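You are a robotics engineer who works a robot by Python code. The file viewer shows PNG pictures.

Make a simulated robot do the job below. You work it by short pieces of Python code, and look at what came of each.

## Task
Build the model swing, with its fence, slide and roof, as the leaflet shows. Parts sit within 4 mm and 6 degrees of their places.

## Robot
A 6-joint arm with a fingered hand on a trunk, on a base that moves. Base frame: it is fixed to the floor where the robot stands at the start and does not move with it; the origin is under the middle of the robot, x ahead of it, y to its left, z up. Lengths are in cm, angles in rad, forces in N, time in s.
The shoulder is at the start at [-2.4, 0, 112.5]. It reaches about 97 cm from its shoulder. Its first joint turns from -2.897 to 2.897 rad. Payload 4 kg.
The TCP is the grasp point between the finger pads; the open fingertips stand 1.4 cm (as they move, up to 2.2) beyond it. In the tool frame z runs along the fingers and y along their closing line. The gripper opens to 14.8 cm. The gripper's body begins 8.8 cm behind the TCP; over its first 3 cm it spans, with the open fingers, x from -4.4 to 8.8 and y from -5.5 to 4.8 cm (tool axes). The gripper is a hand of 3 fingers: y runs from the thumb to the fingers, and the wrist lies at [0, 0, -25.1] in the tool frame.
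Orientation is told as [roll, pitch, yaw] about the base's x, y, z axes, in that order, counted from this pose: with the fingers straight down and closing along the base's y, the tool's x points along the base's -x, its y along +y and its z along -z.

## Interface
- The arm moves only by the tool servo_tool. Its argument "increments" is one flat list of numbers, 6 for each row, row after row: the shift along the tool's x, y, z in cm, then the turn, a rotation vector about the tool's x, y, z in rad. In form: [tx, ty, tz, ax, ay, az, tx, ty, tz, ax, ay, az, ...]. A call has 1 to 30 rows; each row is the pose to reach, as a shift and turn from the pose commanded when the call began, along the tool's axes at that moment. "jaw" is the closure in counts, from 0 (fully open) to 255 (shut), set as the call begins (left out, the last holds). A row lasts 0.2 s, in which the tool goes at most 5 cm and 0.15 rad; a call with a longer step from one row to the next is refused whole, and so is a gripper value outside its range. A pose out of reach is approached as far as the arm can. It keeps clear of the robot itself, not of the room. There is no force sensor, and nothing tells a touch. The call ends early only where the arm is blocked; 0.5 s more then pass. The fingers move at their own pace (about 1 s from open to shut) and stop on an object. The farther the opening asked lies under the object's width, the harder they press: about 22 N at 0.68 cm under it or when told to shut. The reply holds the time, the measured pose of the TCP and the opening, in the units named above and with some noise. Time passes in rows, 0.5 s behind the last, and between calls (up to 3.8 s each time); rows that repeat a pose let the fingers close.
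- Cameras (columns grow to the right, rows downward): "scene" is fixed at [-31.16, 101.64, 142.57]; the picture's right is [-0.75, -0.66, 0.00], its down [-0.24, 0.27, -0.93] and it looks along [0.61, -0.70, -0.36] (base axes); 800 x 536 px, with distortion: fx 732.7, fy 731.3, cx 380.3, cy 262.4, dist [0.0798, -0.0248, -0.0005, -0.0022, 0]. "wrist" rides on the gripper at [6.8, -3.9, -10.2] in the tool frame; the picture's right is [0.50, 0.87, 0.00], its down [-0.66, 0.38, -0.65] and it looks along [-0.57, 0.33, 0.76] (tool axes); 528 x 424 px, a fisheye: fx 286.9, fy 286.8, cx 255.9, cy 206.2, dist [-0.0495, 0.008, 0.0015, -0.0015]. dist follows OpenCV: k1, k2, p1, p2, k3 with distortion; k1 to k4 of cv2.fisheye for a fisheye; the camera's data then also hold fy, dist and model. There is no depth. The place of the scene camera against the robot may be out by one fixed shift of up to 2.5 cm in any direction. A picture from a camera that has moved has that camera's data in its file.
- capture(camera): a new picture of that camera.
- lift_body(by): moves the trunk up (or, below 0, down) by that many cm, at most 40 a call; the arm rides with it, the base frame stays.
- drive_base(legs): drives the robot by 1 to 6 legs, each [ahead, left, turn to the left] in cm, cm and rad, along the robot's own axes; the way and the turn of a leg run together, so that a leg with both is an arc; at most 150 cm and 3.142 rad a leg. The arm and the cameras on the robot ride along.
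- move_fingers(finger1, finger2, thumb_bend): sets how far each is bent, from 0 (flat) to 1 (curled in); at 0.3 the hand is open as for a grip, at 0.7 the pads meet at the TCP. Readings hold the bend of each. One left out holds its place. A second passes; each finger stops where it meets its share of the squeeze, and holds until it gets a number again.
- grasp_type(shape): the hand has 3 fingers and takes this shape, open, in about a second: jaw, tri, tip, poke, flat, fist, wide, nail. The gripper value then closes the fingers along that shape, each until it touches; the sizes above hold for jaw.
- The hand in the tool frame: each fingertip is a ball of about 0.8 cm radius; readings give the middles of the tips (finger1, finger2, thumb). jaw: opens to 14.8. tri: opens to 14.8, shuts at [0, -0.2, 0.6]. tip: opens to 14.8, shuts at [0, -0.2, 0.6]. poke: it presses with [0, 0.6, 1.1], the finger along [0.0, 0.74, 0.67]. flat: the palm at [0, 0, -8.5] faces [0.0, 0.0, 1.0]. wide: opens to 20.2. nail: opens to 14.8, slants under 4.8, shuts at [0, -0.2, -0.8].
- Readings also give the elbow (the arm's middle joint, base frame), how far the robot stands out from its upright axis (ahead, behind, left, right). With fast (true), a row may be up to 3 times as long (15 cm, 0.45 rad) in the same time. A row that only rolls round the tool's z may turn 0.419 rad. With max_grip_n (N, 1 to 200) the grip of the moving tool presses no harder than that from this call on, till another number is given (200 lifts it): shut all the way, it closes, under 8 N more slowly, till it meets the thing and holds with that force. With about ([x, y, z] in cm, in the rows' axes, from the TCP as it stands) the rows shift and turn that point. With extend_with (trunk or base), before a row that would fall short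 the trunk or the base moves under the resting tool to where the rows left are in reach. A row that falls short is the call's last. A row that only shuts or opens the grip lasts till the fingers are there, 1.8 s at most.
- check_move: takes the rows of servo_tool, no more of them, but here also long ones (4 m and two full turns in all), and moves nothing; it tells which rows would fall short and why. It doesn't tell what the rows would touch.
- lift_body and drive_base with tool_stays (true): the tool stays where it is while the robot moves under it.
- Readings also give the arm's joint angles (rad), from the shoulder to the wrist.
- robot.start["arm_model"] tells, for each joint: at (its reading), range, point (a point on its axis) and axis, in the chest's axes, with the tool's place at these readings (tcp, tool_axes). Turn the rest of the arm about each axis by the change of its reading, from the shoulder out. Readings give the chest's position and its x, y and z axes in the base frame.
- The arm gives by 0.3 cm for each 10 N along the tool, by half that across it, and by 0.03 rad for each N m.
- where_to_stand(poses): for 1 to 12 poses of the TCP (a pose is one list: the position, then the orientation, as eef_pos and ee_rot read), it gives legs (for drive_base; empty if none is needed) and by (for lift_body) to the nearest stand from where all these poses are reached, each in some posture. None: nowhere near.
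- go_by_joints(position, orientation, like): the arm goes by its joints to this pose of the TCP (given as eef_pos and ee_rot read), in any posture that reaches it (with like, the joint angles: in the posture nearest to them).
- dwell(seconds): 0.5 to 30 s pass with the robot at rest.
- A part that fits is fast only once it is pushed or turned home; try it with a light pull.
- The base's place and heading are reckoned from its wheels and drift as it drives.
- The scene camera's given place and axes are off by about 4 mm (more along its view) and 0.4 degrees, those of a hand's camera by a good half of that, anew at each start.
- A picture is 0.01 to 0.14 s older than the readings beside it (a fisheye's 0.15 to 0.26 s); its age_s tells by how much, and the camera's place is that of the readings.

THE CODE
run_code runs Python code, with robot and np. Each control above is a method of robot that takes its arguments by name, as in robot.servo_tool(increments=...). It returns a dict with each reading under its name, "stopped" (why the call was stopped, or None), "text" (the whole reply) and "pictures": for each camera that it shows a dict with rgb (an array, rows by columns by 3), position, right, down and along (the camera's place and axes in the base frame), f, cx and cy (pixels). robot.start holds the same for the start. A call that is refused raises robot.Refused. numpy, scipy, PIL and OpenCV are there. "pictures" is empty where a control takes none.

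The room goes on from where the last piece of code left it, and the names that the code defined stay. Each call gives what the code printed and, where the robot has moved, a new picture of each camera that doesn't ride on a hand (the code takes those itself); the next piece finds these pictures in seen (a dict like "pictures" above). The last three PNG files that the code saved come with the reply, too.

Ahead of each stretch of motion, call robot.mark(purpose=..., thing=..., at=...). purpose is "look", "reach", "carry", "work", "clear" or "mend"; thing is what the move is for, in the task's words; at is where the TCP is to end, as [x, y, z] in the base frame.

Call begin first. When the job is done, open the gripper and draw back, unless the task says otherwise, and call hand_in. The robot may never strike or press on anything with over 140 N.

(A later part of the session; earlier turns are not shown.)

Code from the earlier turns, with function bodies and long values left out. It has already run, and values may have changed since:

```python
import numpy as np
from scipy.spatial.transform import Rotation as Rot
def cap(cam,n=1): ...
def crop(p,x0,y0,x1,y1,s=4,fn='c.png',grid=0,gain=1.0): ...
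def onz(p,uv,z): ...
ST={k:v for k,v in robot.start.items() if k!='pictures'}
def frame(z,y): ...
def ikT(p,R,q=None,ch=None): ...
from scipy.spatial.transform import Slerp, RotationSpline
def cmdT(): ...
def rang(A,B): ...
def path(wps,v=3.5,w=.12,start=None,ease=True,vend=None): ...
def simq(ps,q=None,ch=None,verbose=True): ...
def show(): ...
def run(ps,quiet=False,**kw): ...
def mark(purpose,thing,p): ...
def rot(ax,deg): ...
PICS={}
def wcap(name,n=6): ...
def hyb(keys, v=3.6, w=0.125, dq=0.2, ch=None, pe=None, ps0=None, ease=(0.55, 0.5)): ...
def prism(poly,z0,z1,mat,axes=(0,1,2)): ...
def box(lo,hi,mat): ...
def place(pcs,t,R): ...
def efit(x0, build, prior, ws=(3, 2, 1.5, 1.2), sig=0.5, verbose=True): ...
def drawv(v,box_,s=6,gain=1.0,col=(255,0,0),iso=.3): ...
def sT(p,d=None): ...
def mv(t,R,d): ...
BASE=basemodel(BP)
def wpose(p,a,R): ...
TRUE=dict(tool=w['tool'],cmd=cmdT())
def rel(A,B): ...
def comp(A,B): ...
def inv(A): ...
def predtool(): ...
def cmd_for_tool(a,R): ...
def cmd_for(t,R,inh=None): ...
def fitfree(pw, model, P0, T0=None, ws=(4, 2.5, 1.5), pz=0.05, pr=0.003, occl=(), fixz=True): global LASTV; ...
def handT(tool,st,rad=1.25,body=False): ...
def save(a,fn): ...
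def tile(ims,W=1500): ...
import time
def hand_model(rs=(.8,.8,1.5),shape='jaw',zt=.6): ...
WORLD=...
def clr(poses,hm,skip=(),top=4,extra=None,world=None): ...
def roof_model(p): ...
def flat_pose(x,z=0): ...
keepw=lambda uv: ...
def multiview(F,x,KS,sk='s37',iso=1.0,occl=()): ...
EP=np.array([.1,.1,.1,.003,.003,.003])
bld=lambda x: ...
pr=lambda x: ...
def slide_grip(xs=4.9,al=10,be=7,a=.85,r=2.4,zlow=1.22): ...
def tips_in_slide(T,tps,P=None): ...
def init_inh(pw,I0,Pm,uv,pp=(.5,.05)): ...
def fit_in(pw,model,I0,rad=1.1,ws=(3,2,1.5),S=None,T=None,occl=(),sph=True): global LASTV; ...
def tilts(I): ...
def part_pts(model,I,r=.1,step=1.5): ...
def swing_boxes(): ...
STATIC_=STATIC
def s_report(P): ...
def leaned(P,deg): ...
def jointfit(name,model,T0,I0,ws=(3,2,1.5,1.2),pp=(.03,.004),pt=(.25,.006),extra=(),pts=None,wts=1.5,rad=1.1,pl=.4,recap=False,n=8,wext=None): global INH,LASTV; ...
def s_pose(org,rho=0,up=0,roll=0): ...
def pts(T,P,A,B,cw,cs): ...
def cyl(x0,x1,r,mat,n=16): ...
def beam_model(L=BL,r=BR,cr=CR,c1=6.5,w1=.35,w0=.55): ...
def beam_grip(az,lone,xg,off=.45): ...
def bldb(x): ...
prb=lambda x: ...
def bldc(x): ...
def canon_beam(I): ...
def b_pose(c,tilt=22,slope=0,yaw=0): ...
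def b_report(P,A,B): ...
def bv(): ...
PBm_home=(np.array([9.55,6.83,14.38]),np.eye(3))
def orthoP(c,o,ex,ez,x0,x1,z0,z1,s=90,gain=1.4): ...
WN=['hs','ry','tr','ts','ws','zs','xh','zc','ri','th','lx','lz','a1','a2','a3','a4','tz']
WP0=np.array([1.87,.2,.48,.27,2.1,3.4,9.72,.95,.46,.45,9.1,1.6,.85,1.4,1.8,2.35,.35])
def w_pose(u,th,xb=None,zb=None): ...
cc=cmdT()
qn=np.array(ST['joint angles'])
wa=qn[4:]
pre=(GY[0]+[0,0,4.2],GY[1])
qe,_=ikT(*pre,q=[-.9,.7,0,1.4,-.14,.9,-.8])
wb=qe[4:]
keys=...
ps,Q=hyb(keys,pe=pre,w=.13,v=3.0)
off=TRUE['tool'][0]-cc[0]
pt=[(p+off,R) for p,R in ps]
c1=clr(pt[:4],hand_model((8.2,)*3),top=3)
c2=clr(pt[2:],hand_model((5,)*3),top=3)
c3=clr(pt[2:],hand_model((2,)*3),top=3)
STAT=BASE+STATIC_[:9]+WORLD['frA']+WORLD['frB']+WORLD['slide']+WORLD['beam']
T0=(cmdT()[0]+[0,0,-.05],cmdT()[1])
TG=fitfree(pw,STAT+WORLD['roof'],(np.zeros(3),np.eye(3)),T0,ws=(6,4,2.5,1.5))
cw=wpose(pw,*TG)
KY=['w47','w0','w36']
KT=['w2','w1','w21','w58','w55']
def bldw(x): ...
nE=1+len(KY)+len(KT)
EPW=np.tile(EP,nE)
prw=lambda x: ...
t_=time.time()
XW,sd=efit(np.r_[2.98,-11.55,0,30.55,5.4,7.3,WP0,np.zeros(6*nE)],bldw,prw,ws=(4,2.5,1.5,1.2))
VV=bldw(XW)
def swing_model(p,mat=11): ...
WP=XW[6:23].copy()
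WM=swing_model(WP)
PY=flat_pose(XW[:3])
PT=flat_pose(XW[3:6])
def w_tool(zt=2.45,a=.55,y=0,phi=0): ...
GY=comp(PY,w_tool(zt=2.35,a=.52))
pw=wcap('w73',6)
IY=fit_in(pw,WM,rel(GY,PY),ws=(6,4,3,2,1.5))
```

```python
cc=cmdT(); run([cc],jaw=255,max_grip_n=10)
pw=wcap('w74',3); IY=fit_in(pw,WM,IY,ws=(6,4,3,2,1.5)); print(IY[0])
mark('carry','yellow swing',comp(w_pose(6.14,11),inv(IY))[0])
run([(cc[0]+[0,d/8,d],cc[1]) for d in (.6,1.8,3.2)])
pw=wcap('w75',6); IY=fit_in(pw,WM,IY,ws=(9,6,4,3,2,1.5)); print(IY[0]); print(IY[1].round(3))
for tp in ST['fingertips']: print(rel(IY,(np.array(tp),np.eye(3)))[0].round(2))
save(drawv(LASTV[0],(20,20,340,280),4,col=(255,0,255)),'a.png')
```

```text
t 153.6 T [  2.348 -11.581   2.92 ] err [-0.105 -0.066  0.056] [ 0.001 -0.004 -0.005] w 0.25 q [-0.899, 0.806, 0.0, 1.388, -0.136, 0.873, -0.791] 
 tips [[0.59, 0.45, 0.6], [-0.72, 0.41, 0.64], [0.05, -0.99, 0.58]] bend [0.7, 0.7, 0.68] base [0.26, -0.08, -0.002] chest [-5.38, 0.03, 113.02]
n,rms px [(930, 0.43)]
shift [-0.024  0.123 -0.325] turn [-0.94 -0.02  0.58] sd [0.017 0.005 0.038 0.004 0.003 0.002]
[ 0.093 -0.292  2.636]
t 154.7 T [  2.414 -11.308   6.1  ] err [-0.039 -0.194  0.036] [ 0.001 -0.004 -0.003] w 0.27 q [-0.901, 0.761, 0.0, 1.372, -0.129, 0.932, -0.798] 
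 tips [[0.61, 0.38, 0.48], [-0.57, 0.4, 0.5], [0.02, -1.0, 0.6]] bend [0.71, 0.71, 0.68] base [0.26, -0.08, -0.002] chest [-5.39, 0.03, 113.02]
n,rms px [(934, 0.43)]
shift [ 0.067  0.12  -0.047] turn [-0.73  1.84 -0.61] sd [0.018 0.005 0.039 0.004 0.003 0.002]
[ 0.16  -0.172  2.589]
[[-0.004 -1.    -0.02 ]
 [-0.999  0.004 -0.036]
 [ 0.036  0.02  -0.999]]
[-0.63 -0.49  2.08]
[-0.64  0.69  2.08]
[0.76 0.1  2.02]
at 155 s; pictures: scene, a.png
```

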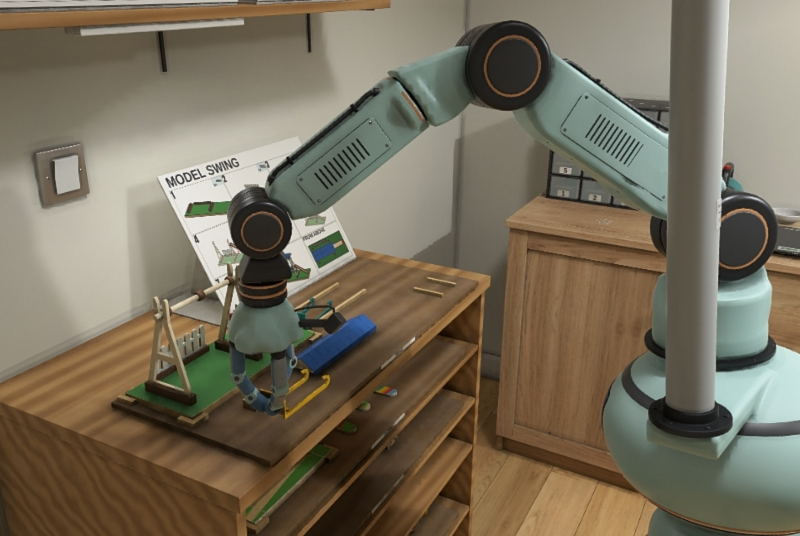

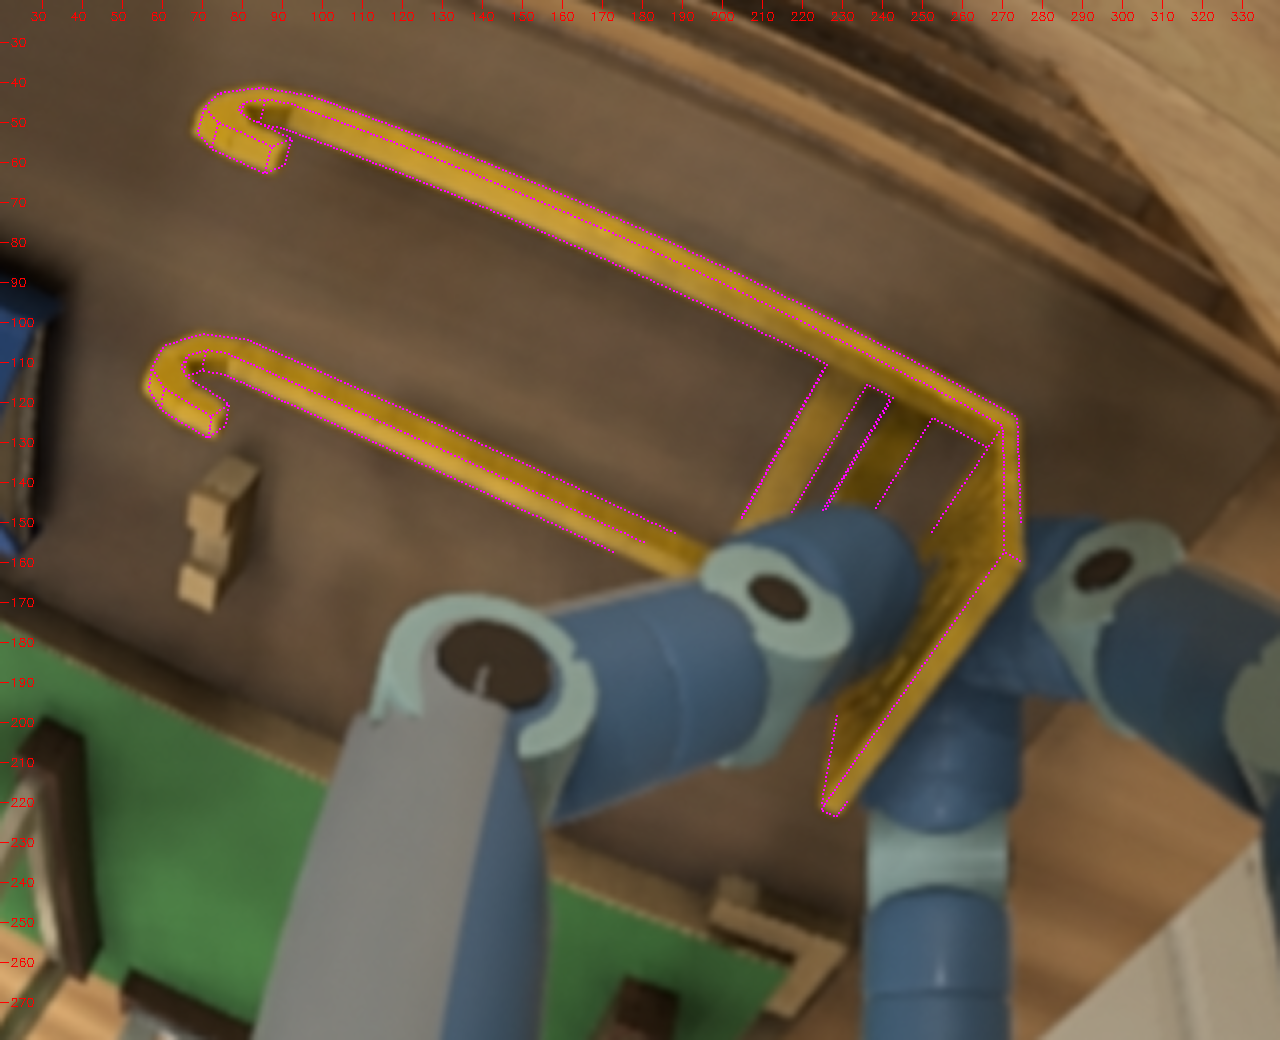

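```python
INH=IY; PPs=part_pts(WM,INH,.02,1.2); OFFW=np.array([.05,.15,-.1])
def wcmd(u,th,xb,zb,off=None): 
    T_=comp(w_pose(u,th,xb,zb),inv(INH)); return T_[0]-(OFFW if off is None else off),T_[1]
cc=cmdT(); w1_=wcmd(6.14,78,15.5,3.6); Rm=Slerp([0,1],Rot.from_matrix([cc[1],w1_[1]]))(.55).as_matrix()
wp=[(np.array([4.0,-10.6,9.3]),Rm),w1_,wcmd(6.14,66,12.3,3.4),wcmd(6.14,56,9.6,3.3),wcmd(6.14,50,8.2,2.7)]
for w in wp: print(w[0].round(1))
ps=path(wp,v=2.4,w=.125); print(len(ps)); Q,E=simq(ps)
cl=clr([(p+OFFW,R) for p,R in ps],hand_model((.8,.8,1.1)),skip=('yellow',),extra=PPs,top=5); print(cl); print(Q[::3].round(2))
```

```text
[  4.  -10.6   9.3]
[ 6.  -8.5 10.2]
[ 6.  -4.5  8.6]
[ 6.  -1.1  8.4]
[6.  0.3 8.9]
19
n 19 maxerr 0.00 maxstep [0.01  0.028 0.    0.026 0.301 0.094 0.275] end [-0.899  0.675  0.     1.683 -1.479  0.512 -1.193] min|j6| 0.49
[(0.81, 'beam', 'part', 17), (1.83, 'frA', 'part', 15), (2.47, 'blocks', 'part', 1), (3.31, 'mat', 'part', 0), (4.27, 'table', 'part', 0)]
[[-0.9   0.76  0.    1.37 -0.13  0.93 -0.8 ]
 [-0.91  0.73  0.    1.4  -0.19  0.93 -1.05]
 [-0.93  0.68  0.    1.45 -0.26  0.9  -1.34]
 [-0.93  0.64  0.    1.51 -0.33  0.83 -1.64]
 [-0.91  0.6   0.    1.58 -0.37  0.75 -1.98]
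 [-0.9   0.61  0.    1.64 -0.61  0.58 -1.99]
 [-0.9   0.67  0.    1.67 -1.38  0.5  -1.29]]
at 155 s; pictures: none, as the robot has not moved
```

```python
def retime(wp,v=2.6,w=.125,dq=.2,ease=(.5,.4),start=None,q=None):
    s0=start or cmdT(); D=path(wp,v=v/6,w=w/6,start=s0,ease=False); Q,E=simq(D,q=q,verbose=False); D=[s0]+D
    c=np.r_[0,np.cumsum([max(np.linalg.norm(b[0]-a[0])/v,rang(a[1],b[1])/w,np.abs(qb-qa).max()/dq if i else 0,1e-6) for i,(a,b,qa,qb) in enumerate(zip(D,D[1:],Q,Q[1:]))])]
    n=max(1,int(np.ceil(c[-1]+2-sum(ease)))); wt=np.ones(n); wt[0]=ease[0]; wt[-1]=ease[1]; t=np.clip(np.cumsum(wt)/wt.sum()*c[-1],0,c[-1])
    S=Slerp(c,Rot.from_matrix(np.array([d[1] for d in D]))); Pp=np.array([d[0] for d in D])
    return [(np.array([np.interp(x,c,Pp[:,j]) for j in range(3)]),S(x).as_matrix()) for x in t]
ps=retime(wp,v=2.4,w=.13,dq=.19); print(len(ps)); simq(ps)
cl=clr([(p+OFFW,R) for p,R in ps],hand_model((.8,.8,1.1)),skip=('yellow',),extra=PPs,top=3); print(cl); assert cl[0][0]>.6
run(ps)
def w_report(P):
    out=[]
    for s in (1,-1):
        b0,bx=PBm_home[0],PBm_home[1][:,0]; o=P[0]+P[1]@[0,s*WP[0],0]; t=((o-b0)@P[1][:,1])/(bx@P[1][:,1]); b=b0+bx*t; l=P[1].T@(b-P[0])
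        out.append('U %.2f beam at x %.2f z %.2f'%(b[0],l[0],l[2]))
    x=P[1][:,0]; print(*out,'theta %.1f'%np.degrees(np.arctan2(x[1],x[2])),'x.U %.1f z.U %.1f'%(np.degrees(x[0]),np.degrees(P[1][0,2])),sep=' | ')
T0=(cmdT()[0]+OFFW,cmdT()[1])
P,A,B=jointfit('76',WM,T0,INH,extra=WORLD['slide']+WORLD['beam'],pp=(.1,.02),wts=2,recap=True,ws=(7,5,3,2,1.5,1.2),pl=.3); w_report(P)
def wv(box_=(135,280,265,400)):
    save(drawv(LASTV[0],(0,0,528,340),2,col=(255,0,255)),'a.png'); save(drawv(LASTV[1],box_,8,col=(255,0,255)),'c.png'); save(drawv(LASTV[0],(20,10,180,160),6,col=(255,0,255)),'b.png')
wv()
```

```text
20
n 20 maxerr 0.00 maxstep [0.01  0.027 0.    0.032 0.18  0.08  0.17 ] end [-0.899  0.675  0.     1.683 -1.479  0.512 -1.193] min|j6| 0.49
[(0.81, 'beam', 'part', 18), (1.83, 'frA', 'part', 15), (2.49, 'blocks', 'part', 1)]
t 159.1 T [5.859 0.308 9.27 ] err [-0.121  0.038  0.32 ] [ 0.003  0.003 -0.002] w 0.28 q [-0.901, 0.674, 0.0, 1.679, -1.478, 0.515, -1.19] 
 tips [[0.61, 0.38, 0.48], [-0.49, 0.42, 0.53], [0.02, -1.0, 0.6]] bend [0.71, 0.71, 0.68] base [0.26, -0.08, -0.002] chest [-5.39, 0.04, 113.02]
n,rms px [(1943, 0.45), (290, 0.55)]
tool [ 0.123 -0.054 -0.015 -0.011  0.002 -0.002] slip [-0.046  0.074 -0.129] [ 0.14 -0.1  -0.34] lean [-0.15  0.05] scene [ 0.2 -0.4] off [ 0.17  0.1  -0.12]
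U 4.40 beam at x 8.27 z 2.91 | U 8.11 beam at x 8.29 z 2.89 | theta 50.5 | x.U 0.4 z.U -0.3
at 159 s; pictures: scene, a.png, c.png, b.png
```

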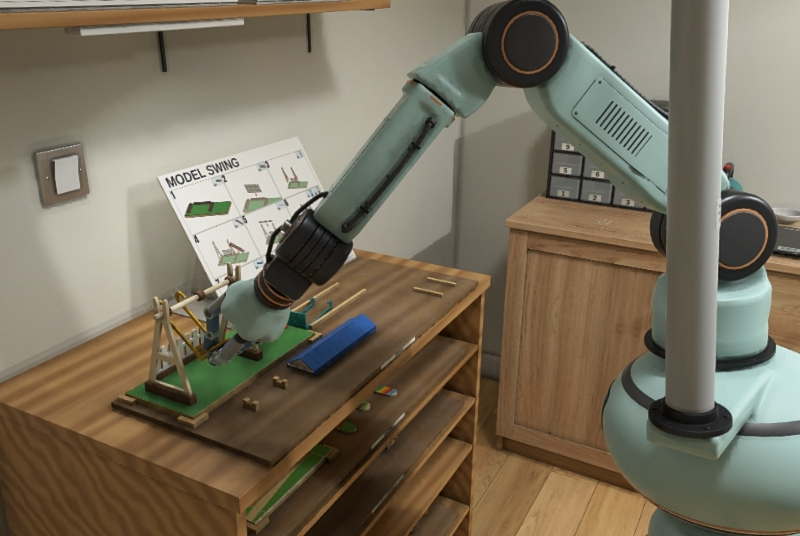

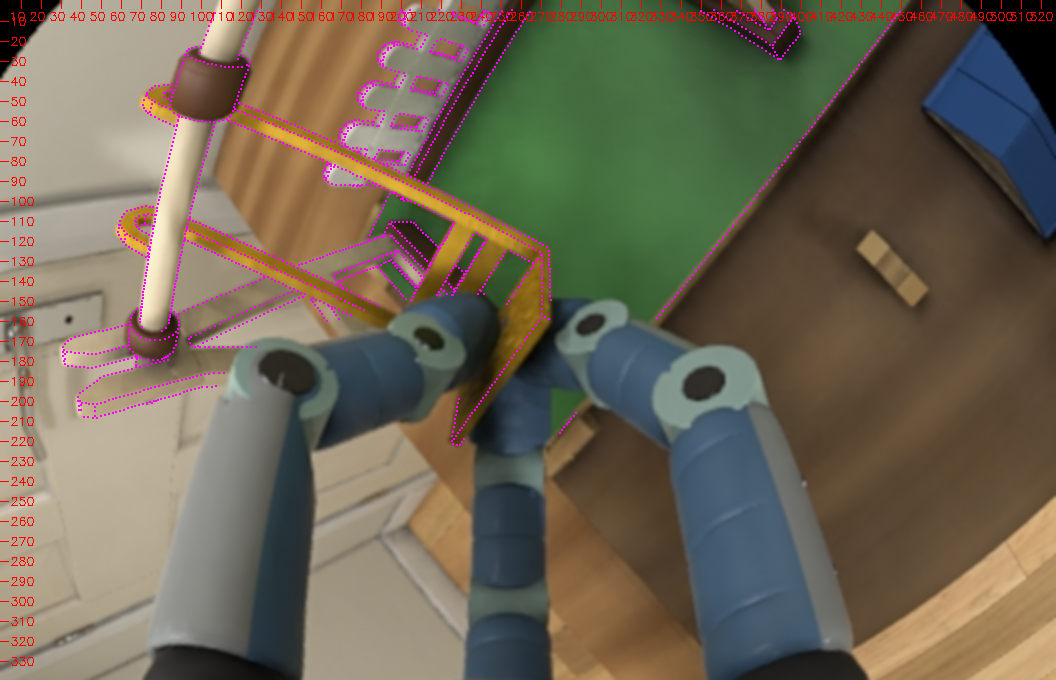

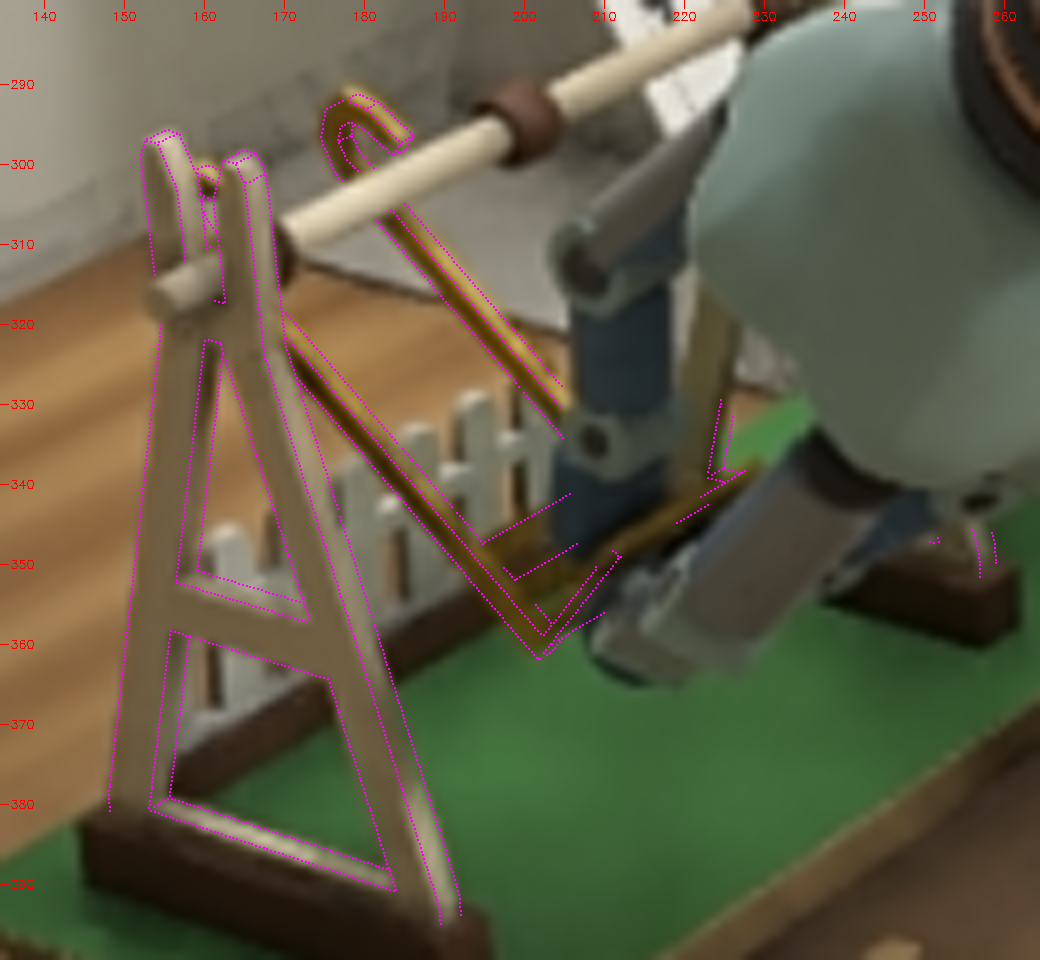

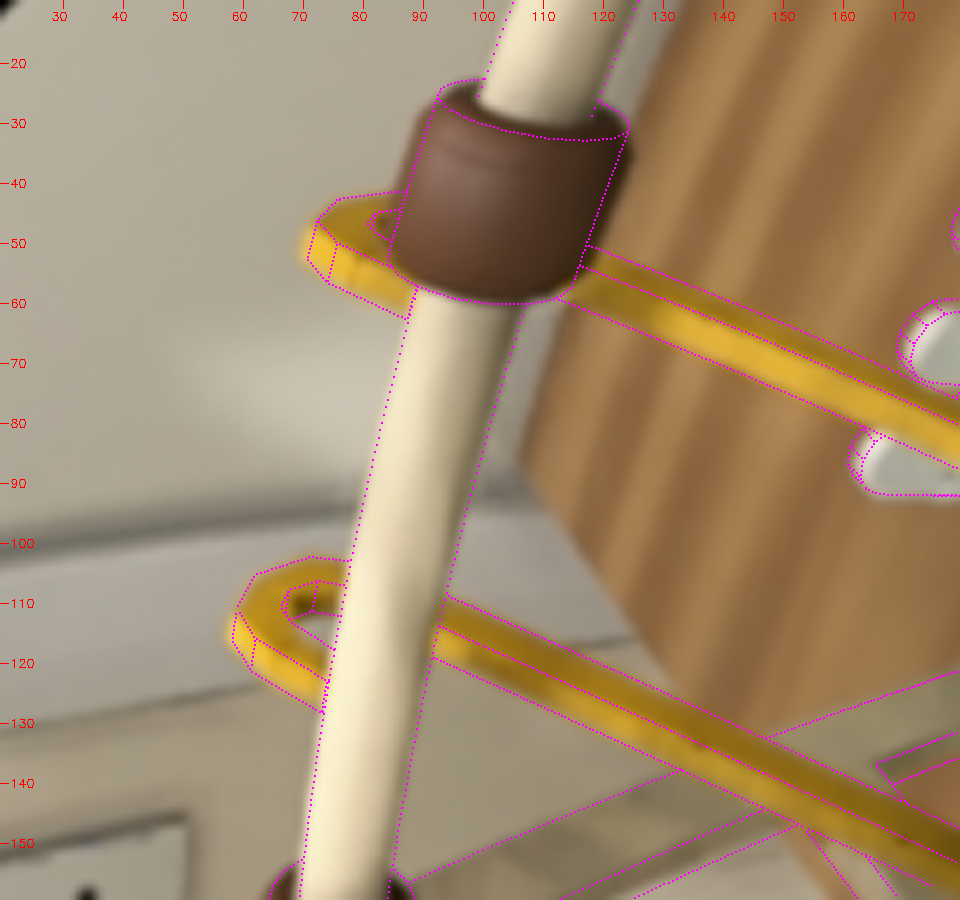

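```python
ps=retime([cmd_for(*w_pose(6.11,48,8.3,1.7)),cmd_for(*w_pose(6.11,46,8.55,.85))],v=.8,w=.05); print(len(ps)); run(ps)
P,A,B=jointfit('77',WM,predtool(),INH,extra=WORLD['slide']+WORLD['beam'],pp=(.1,.02),wts=2,recap=True,ws=(5,3,2,1.5,1.2),pl=.3); w_report(P); wv()
```

```text
3
t 160.0 T [ 5.706 -0.845  9.73 ] err [-0.181  0.047 -0.017] [ 0.002  0.006 -0.002] w 0.28 q [-0.932, 0.653, 0.0, 1.759, -1.688, 0.567, -0.969] 
 tips [[0.61, 0.38, 0.48], [-0.49, 0.42, 0.53], [0.02, -1.0, 0.6]] bend [0.71, 0.71, 0.68] base [0.26, -0.08, -0.002] chest [-5.39, 0.03, 113.02]
n,rms px [(1953, 0.46), (374, 0.55)]
tool [-0.091  0.012 -0.046  0.006  0.004  0.002] slip [ 0.039 -0.067  0.042] [-1.03 -0.35  0.18] lean [-0.07 -0.1 ] scene [ 0.28 -0.09] off [ 0.08  0.11 -0.16]
U 4.16 beam at x 8.57 z 0.91 | U 7.86 beam at x 8.56 z 0.92 | theta 46.7 | x.U -0.3 z.U 0.1
at 160 s; pictures: scene, a.png, c.png, b.png
```

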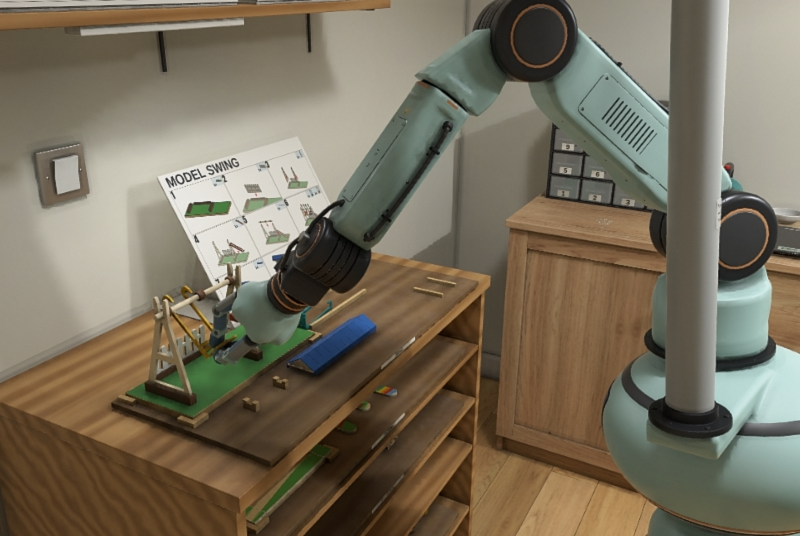

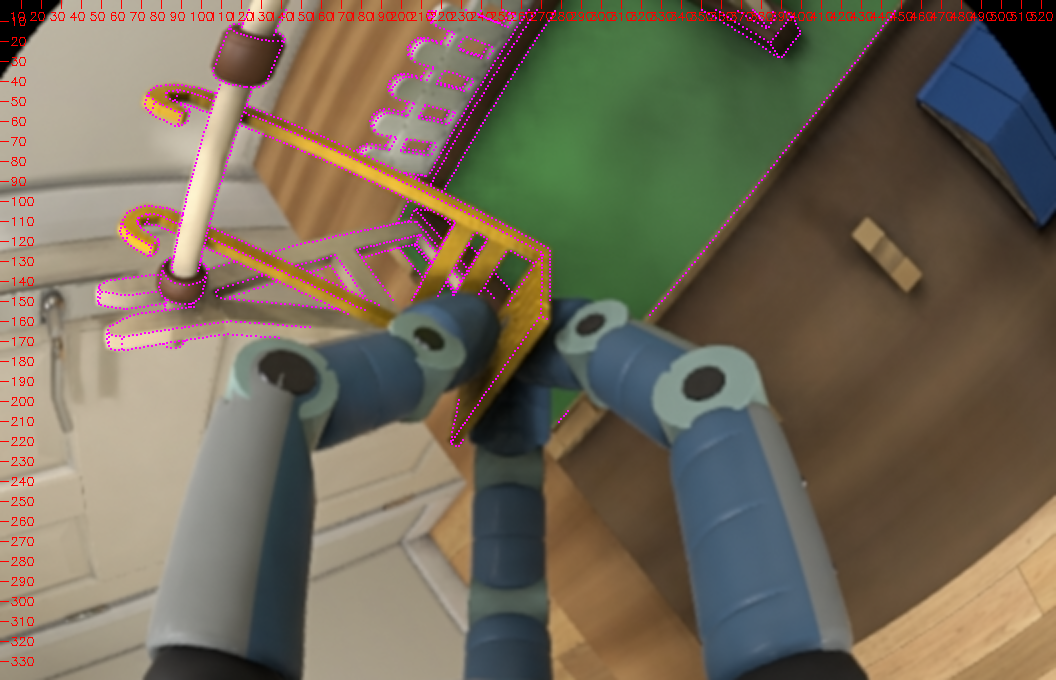

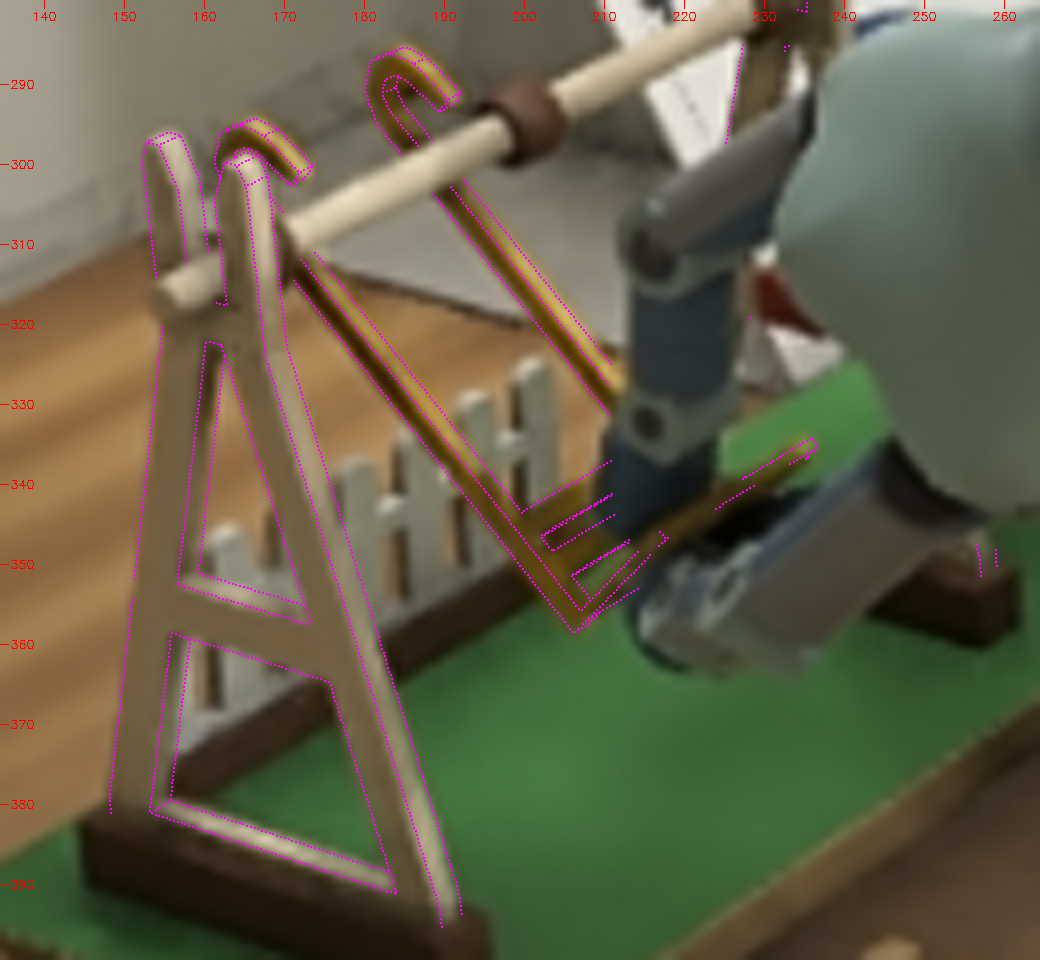

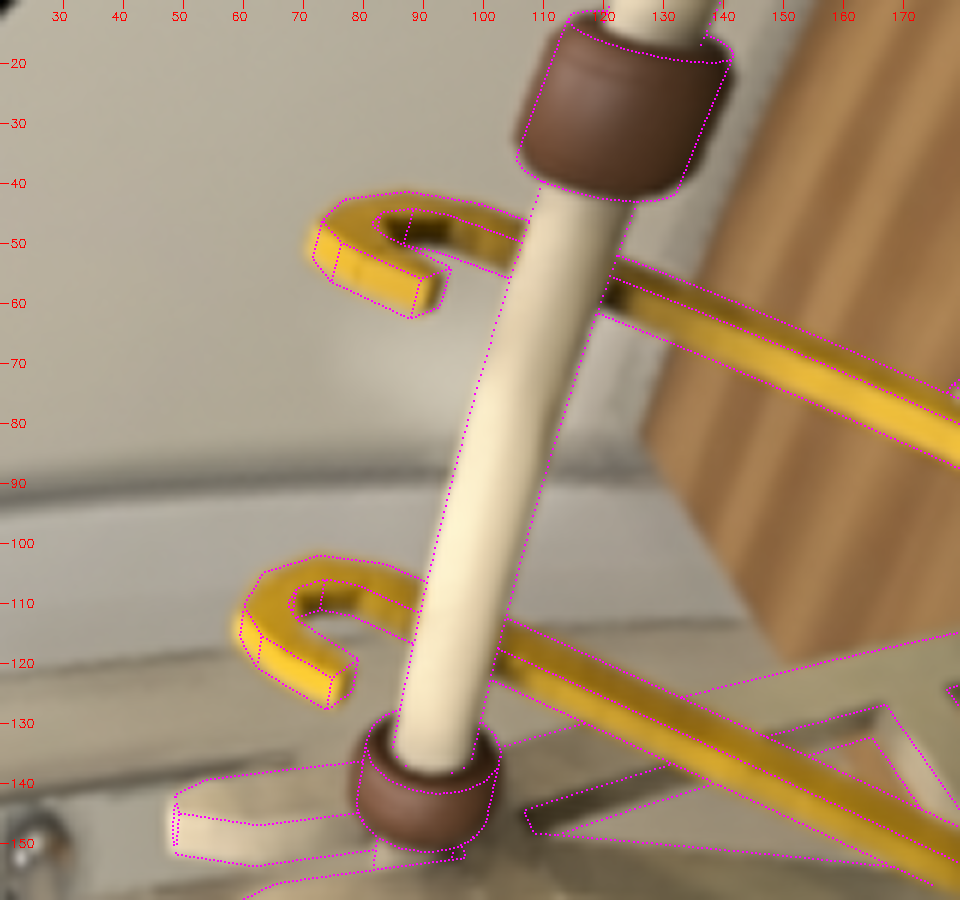

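```python
ps=retime([cmd_for(*w_pose(6.1,45,9.2,.88)),cmd_for(*w_pose(6.12,41,9.7,.92))]+[cmd_for(*w_pose(6.12,t,9.78,.93)) for t in (35,29,23,17,14)],v=1.1,w=.07,dq=.13); print(len(ps)); simq(ps)
off=TRUE['tool'][0]-cmdT()[0]; cl=clr([(p+off,R) for p,R in ps],hand_model((.8,.8,1.1)),skip=('yellow',),top=3); print(cl); assert cl[0][0]>.7
run(ps)
P,A,B=jointfit('78',WM,predtool(),INH,extra=WORLD['slide']+WORLD['beam'],pp=(.1,.02),wts=2,recap=True,ws=(7,5,3,2,1.5,1.2),pl=.3); w_report(P); wv()
```

```text
10
n 10 maxerr 0.00 maxstep [0.007 0.049 0.    0.028 0.121 0.082 0.128] end [-0.929  0.998  0.     1.737 -2.377  1.209 -0.3  ] min|j6| 0.57
[(1.3, 'base', 'f2.1', 9), (1.35, 'frA', 'f2.1', 9), (1.41, 'blocks', 'f1.0', 9)]
t 162.6 T [5.837 2.609 5.39 ] err [-0.117 -0.015  0.177] [ 0.006  0.003 -0.   ] w 0.28 q [-0.932, 1.0, 0.0, 1.731, -2.375, 1.213, -0.302] 
 tips [[0.56, 0.31, 0.51], [-0.51, 0.28, 0.59], [-0.02, -1.11, 0.63]] bend [0.71, 0.71, 0.68] base [0.26, -0.08, -0.002] chest [-5.4, 0.01, 113.02]
n,rms px [(1994, 0.51), (424, 0.61)]
tool [ 0.03   0.043 -0.171  0.01   0.004 -0.001] slip [ 0.02  -0.008  0.096] [ 0.4  -0.04  0.49] lean [-0.13  0.01] scene [ 0.05 -0.02] off [ 0.11  0.15 -0.33]
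U 4.33 beam at x 9.83 z 0.79 | U 8.03 beam at x 9.83 z 0.84 | theta 13.0 | x.U 0.0 z.U 0.6
at 163 s; pictures: scene, a.png, c.png, b.png
```

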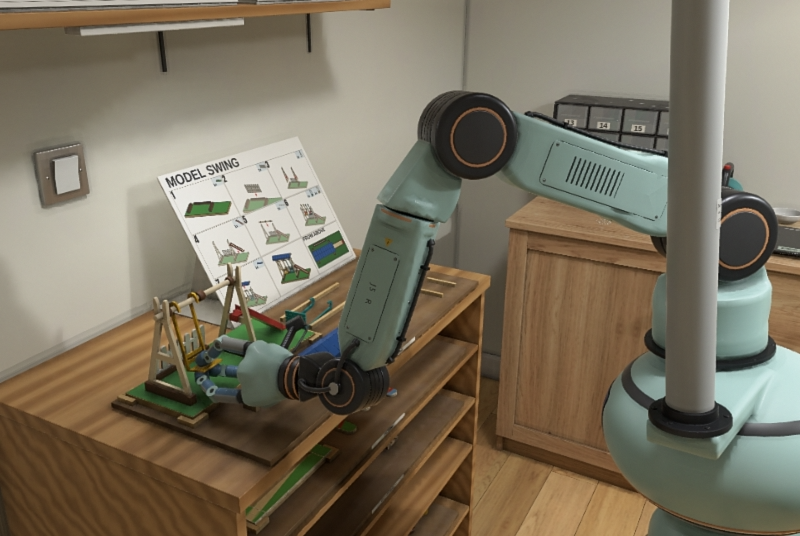

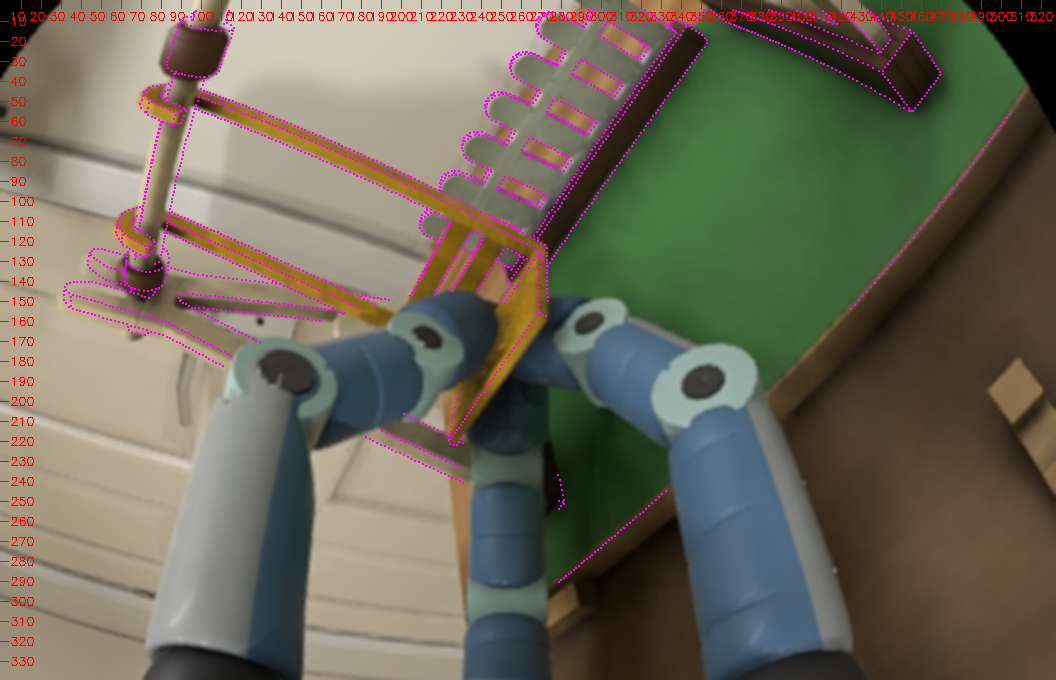

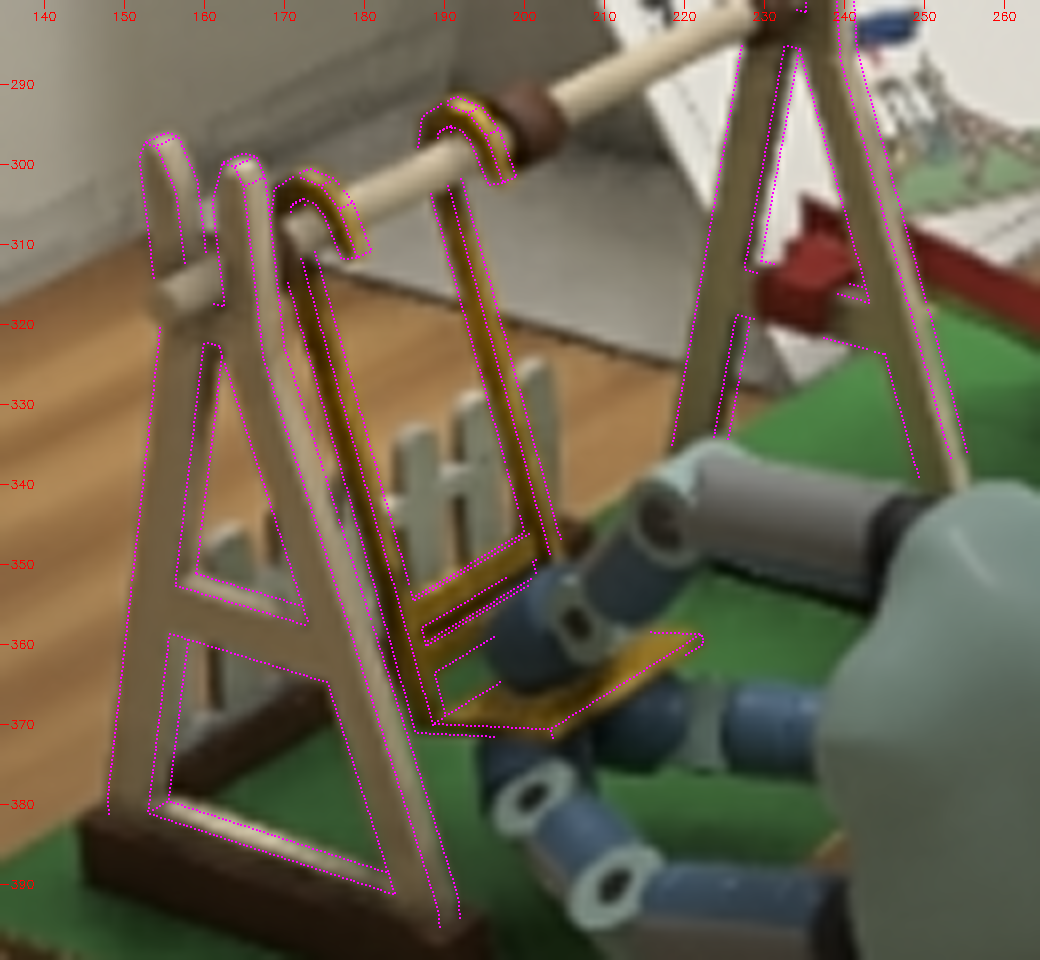

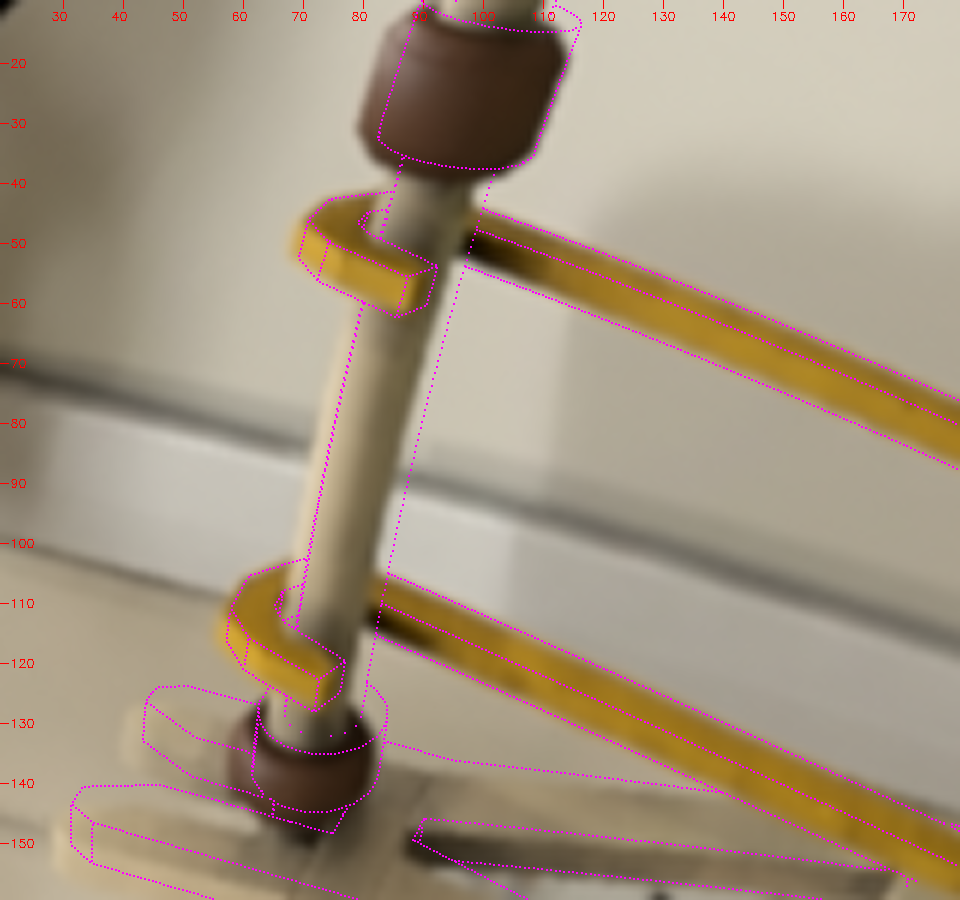

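```python
show()
print(WP)
print(list(WORLD.keys()))
print(INH, OFFW)
```

```text
t 162.6 T [5.837 2.609 5.39 ] err [-0.117 -0.015  0.177] [ 0.006  0.003 -0.   ] w 0.28 q [-0.932, 1.0, 0.0, 1.731, -2.375, 1.213, -0.302] 
 tips [[0.56, 0.31, 0.51], [-0.51, 0.28, 0.59], [-0.02, -1.11, 0.63]] bend [0.71, 0.71, 0.68] base [0.26, -0.08, -0.002] chest [-5.4, 0.01, 113.02]
[1.851 0.17  0.5   0.2   2.02  3.412 9.998 0.936 0.44  0.434 9.271 1.505 0.9   1.445 1.799 2.335 0.164]
['mat', 'table', 'base', 'fence', 'frA', 'frB', 'roof', 'beam', 'yellow', 'teal', 'blocks', 'rails', 'leaflet', 'shelf', 'slide']
(array([ 0.172, -0.219,  2.631]), array([[-0.009, -1.   , -0.019],
       [-0.999,  0.01 , -0.045],
       [ 0.045,  0.019, -0.999]])) [ 0.05  0.15 -0.1 ]
at 163 s; pictures: none, as the robot has not moved
```

```python
r_=jointfit('w79',WM,TRUE,INH,recap=True) if False else None
pw=cap('wrist',4); ps_=cap('scene',6)
print(type(pw), pw.keys() if hasattr(pw,'keys') else None)
from PIL import Image
Image.fromarray(np.clip(pw['rgb'],0,255).astype(np.uint8)).resize((1056,848)).save('a.png')
Image.fromarray(np.clip(ps_['rgb'],0,255).astype(np.uint8)).save('b.png')
import dis
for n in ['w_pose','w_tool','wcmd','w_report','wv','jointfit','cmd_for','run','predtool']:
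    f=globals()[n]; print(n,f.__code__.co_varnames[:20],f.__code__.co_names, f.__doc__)
print(cmdT())
```

```text
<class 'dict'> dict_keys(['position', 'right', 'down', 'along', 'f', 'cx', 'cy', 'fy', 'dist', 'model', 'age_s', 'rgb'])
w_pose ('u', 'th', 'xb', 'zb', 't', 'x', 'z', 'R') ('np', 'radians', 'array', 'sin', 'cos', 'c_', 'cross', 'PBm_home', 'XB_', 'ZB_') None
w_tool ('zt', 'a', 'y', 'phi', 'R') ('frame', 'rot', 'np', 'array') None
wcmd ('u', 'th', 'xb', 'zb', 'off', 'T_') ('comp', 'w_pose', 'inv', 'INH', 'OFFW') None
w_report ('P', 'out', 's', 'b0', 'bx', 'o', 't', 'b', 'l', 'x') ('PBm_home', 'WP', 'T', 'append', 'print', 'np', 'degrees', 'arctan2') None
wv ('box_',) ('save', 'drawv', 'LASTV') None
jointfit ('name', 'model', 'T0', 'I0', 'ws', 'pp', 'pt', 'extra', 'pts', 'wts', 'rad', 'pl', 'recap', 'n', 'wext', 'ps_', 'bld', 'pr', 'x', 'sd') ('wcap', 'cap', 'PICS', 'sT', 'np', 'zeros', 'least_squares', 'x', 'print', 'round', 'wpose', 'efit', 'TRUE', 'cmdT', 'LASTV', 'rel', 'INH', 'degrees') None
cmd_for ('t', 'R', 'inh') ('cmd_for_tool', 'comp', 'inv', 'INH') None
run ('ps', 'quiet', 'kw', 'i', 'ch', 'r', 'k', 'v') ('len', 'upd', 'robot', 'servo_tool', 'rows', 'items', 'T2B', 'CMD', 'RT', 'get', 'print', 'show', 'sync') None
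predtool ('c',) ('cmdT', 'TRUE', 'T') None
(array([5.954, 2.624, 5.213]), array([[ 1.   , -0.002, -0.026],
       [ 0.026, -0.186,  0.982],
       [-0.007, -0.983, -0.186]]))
at 163 s; pictures: a.png, b.png
```

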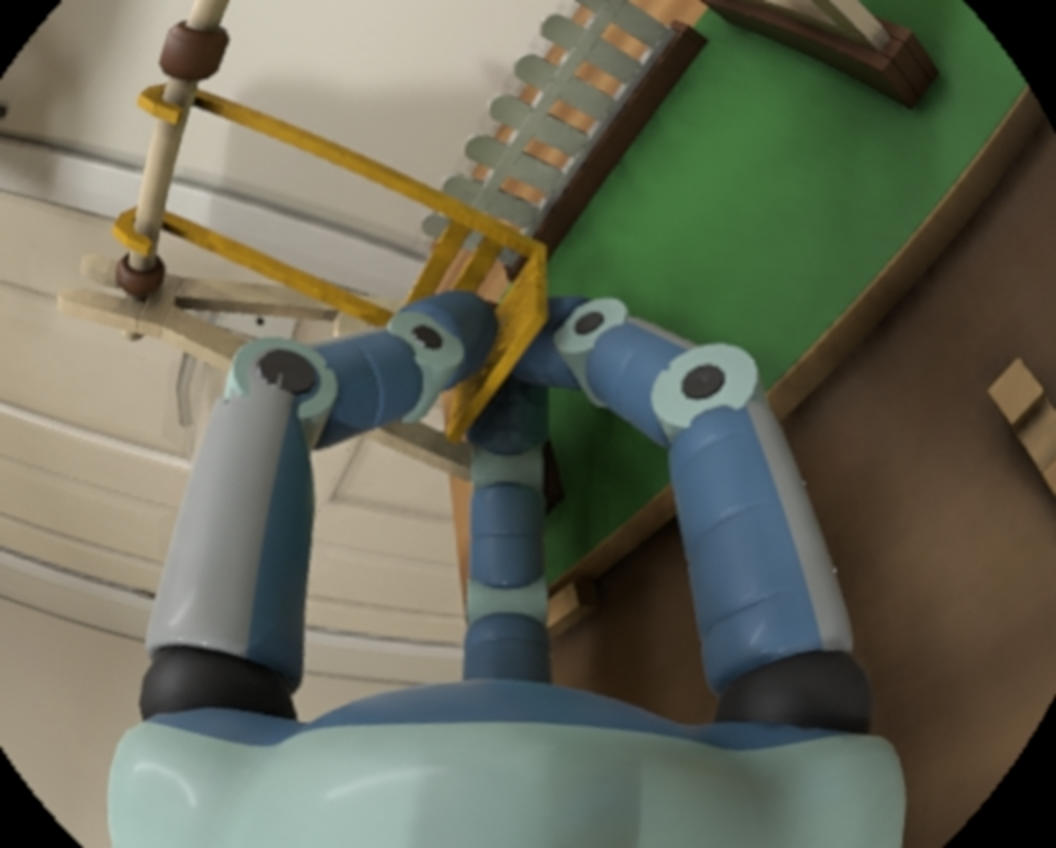

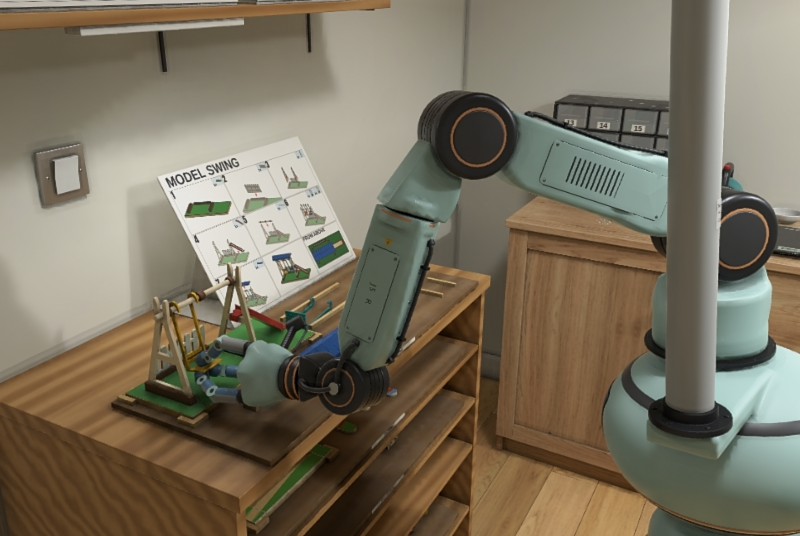

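```python
P,A,B=jointfit('w79',WM,TRUE,INH,wts=2,recap=True)
w_report(P)
wv((30,20,330,250))
print(TRUE, INH)
c=cmdT()
for th,xb in [(13,9.9),(11,9.95),(10,9.95),(8,9.95)]:
    cc=cmd_for(*w_pose(6.11,th,xb,.93))
    pt=comp(w_pose(6.11,th,xb,.93),inv(INH))
    print(th,xb,np.round(cc[0],2), np.round(pt[0],2))
    print('  closed',clr([pt],hand_model((0.8,0.8,1.1)),skip=('yellow',)))
    print('  open',clr([pt],hand_model((1.7,1.7,1.7)),skip=('yellow',)))
```

```text
Traceback (most recent call last):
  File "code38", line 77, in efit
    for v in build(x):
             ~~~~~^^^
  File "code118", line 10, in bld
    T,P,A,B=geo(x); F=place(model,*P) if model else []; fr=place(AM_,*A)+place(AM_,*B); S=BASE+STATIC_[:9]+list(extra)
            ~~~^^^
  File "code118", line 8, in geo
    T=mv(*T0,x[:6]); P=mv(*comp(T,I0),x[6:12]); return T,P,leaned(PA_home,x[12]),leaned(PB_home,x[13])
  File "code39", line 18, in mv
    def mv(t,R,d): return t+d[:3],Rot.from_rotvec(d[3:6]).as_matrix()@R
                          ~^~~~~~
numpy._core._exceptions._UFuncNoLoopError: ufunc 'add' did not contain a loop with signature matching types (dtype('<U4'), dtype('float64')) -> None
at 163 s; pictures: none, as the robot has not moved
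```

```python
print(TRUE); print(predtool()); 
import linecache
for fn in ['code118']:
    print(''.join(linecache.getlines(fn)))
```

```text
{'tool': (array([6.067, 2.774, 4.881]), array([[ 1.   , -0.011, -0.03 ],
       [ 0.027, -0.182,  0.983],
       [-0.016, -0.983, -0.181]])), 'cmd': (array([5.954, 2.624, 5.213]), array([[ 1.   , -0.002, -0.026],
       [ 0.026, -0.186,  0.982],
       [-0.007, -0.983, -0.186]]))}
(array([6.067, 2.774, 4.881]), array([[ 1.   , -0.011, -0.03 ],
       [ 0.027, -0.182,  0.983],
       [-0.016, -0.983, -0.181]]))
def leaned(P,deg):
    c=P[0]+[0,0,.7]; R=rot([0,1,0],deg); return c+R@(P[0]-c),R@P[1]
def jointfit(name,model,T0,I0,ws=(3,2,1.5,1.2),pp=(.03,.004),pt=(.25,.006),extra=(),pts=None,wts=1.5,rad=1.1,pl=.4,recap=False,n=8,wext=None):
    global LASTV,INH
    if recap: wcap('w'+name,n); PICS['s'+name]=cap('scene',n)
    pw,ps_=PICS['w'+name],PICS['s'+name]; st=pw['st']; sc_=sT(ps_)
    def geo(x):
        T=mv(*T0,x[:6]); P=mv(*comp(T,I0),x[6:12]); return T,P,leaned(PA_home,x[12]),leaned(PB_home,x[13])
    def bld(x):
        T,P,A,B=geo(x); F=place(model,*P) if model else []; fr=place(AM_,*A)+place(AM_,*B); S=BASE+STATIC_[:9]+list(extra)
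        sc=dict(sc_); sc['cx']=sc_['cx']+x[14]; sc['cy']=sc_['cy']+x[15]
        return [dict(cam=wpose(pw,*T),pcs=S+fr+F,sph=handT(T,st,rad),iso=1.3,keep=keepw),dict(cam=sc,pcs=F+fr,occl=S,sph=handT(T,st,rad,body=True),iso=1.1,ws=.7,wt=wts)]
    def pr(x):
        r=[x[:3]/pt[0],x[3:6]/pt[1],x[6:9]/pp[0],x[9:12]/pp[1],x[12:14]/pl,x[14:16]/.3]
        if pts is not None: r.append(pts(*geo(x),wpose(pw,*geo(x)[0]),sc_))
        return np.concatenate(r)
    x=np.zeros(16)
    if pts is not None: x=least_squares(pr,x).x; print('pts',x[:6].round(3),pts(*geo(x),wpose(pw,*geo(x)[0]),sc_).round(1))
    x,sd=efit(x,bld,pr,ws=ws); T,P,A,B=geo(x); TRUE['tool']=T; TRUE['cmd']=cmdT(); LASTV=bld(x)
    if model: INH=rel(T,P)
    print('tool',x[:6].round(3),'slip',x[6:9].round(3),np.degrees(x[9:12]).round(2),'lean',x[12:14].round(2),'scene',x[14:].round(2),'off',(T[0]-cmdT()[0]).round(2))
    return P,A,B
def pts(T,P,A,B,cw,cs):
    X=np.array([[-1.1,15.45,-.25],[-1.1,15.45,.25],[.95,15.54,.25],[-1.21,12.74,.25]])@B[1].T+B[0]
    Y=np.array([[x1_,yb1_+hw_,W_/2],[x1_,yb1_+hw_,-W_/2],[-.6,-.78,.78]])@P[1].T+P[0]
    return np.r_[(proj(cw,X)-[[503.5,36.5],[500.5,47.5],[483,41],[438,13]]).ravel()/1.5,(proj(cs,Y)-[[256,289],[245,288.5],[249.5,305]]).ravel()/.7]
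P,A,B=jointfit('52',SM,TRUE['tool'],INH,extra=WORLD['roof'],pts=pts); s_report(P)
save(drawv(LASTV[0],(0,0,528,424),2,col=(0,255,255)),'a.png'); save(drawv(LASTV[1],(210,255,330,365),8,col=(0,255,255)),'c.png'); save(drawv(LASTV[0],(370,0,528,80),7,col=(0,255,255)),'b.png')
at 163 s; pictures: none, as the robot has not moved
```

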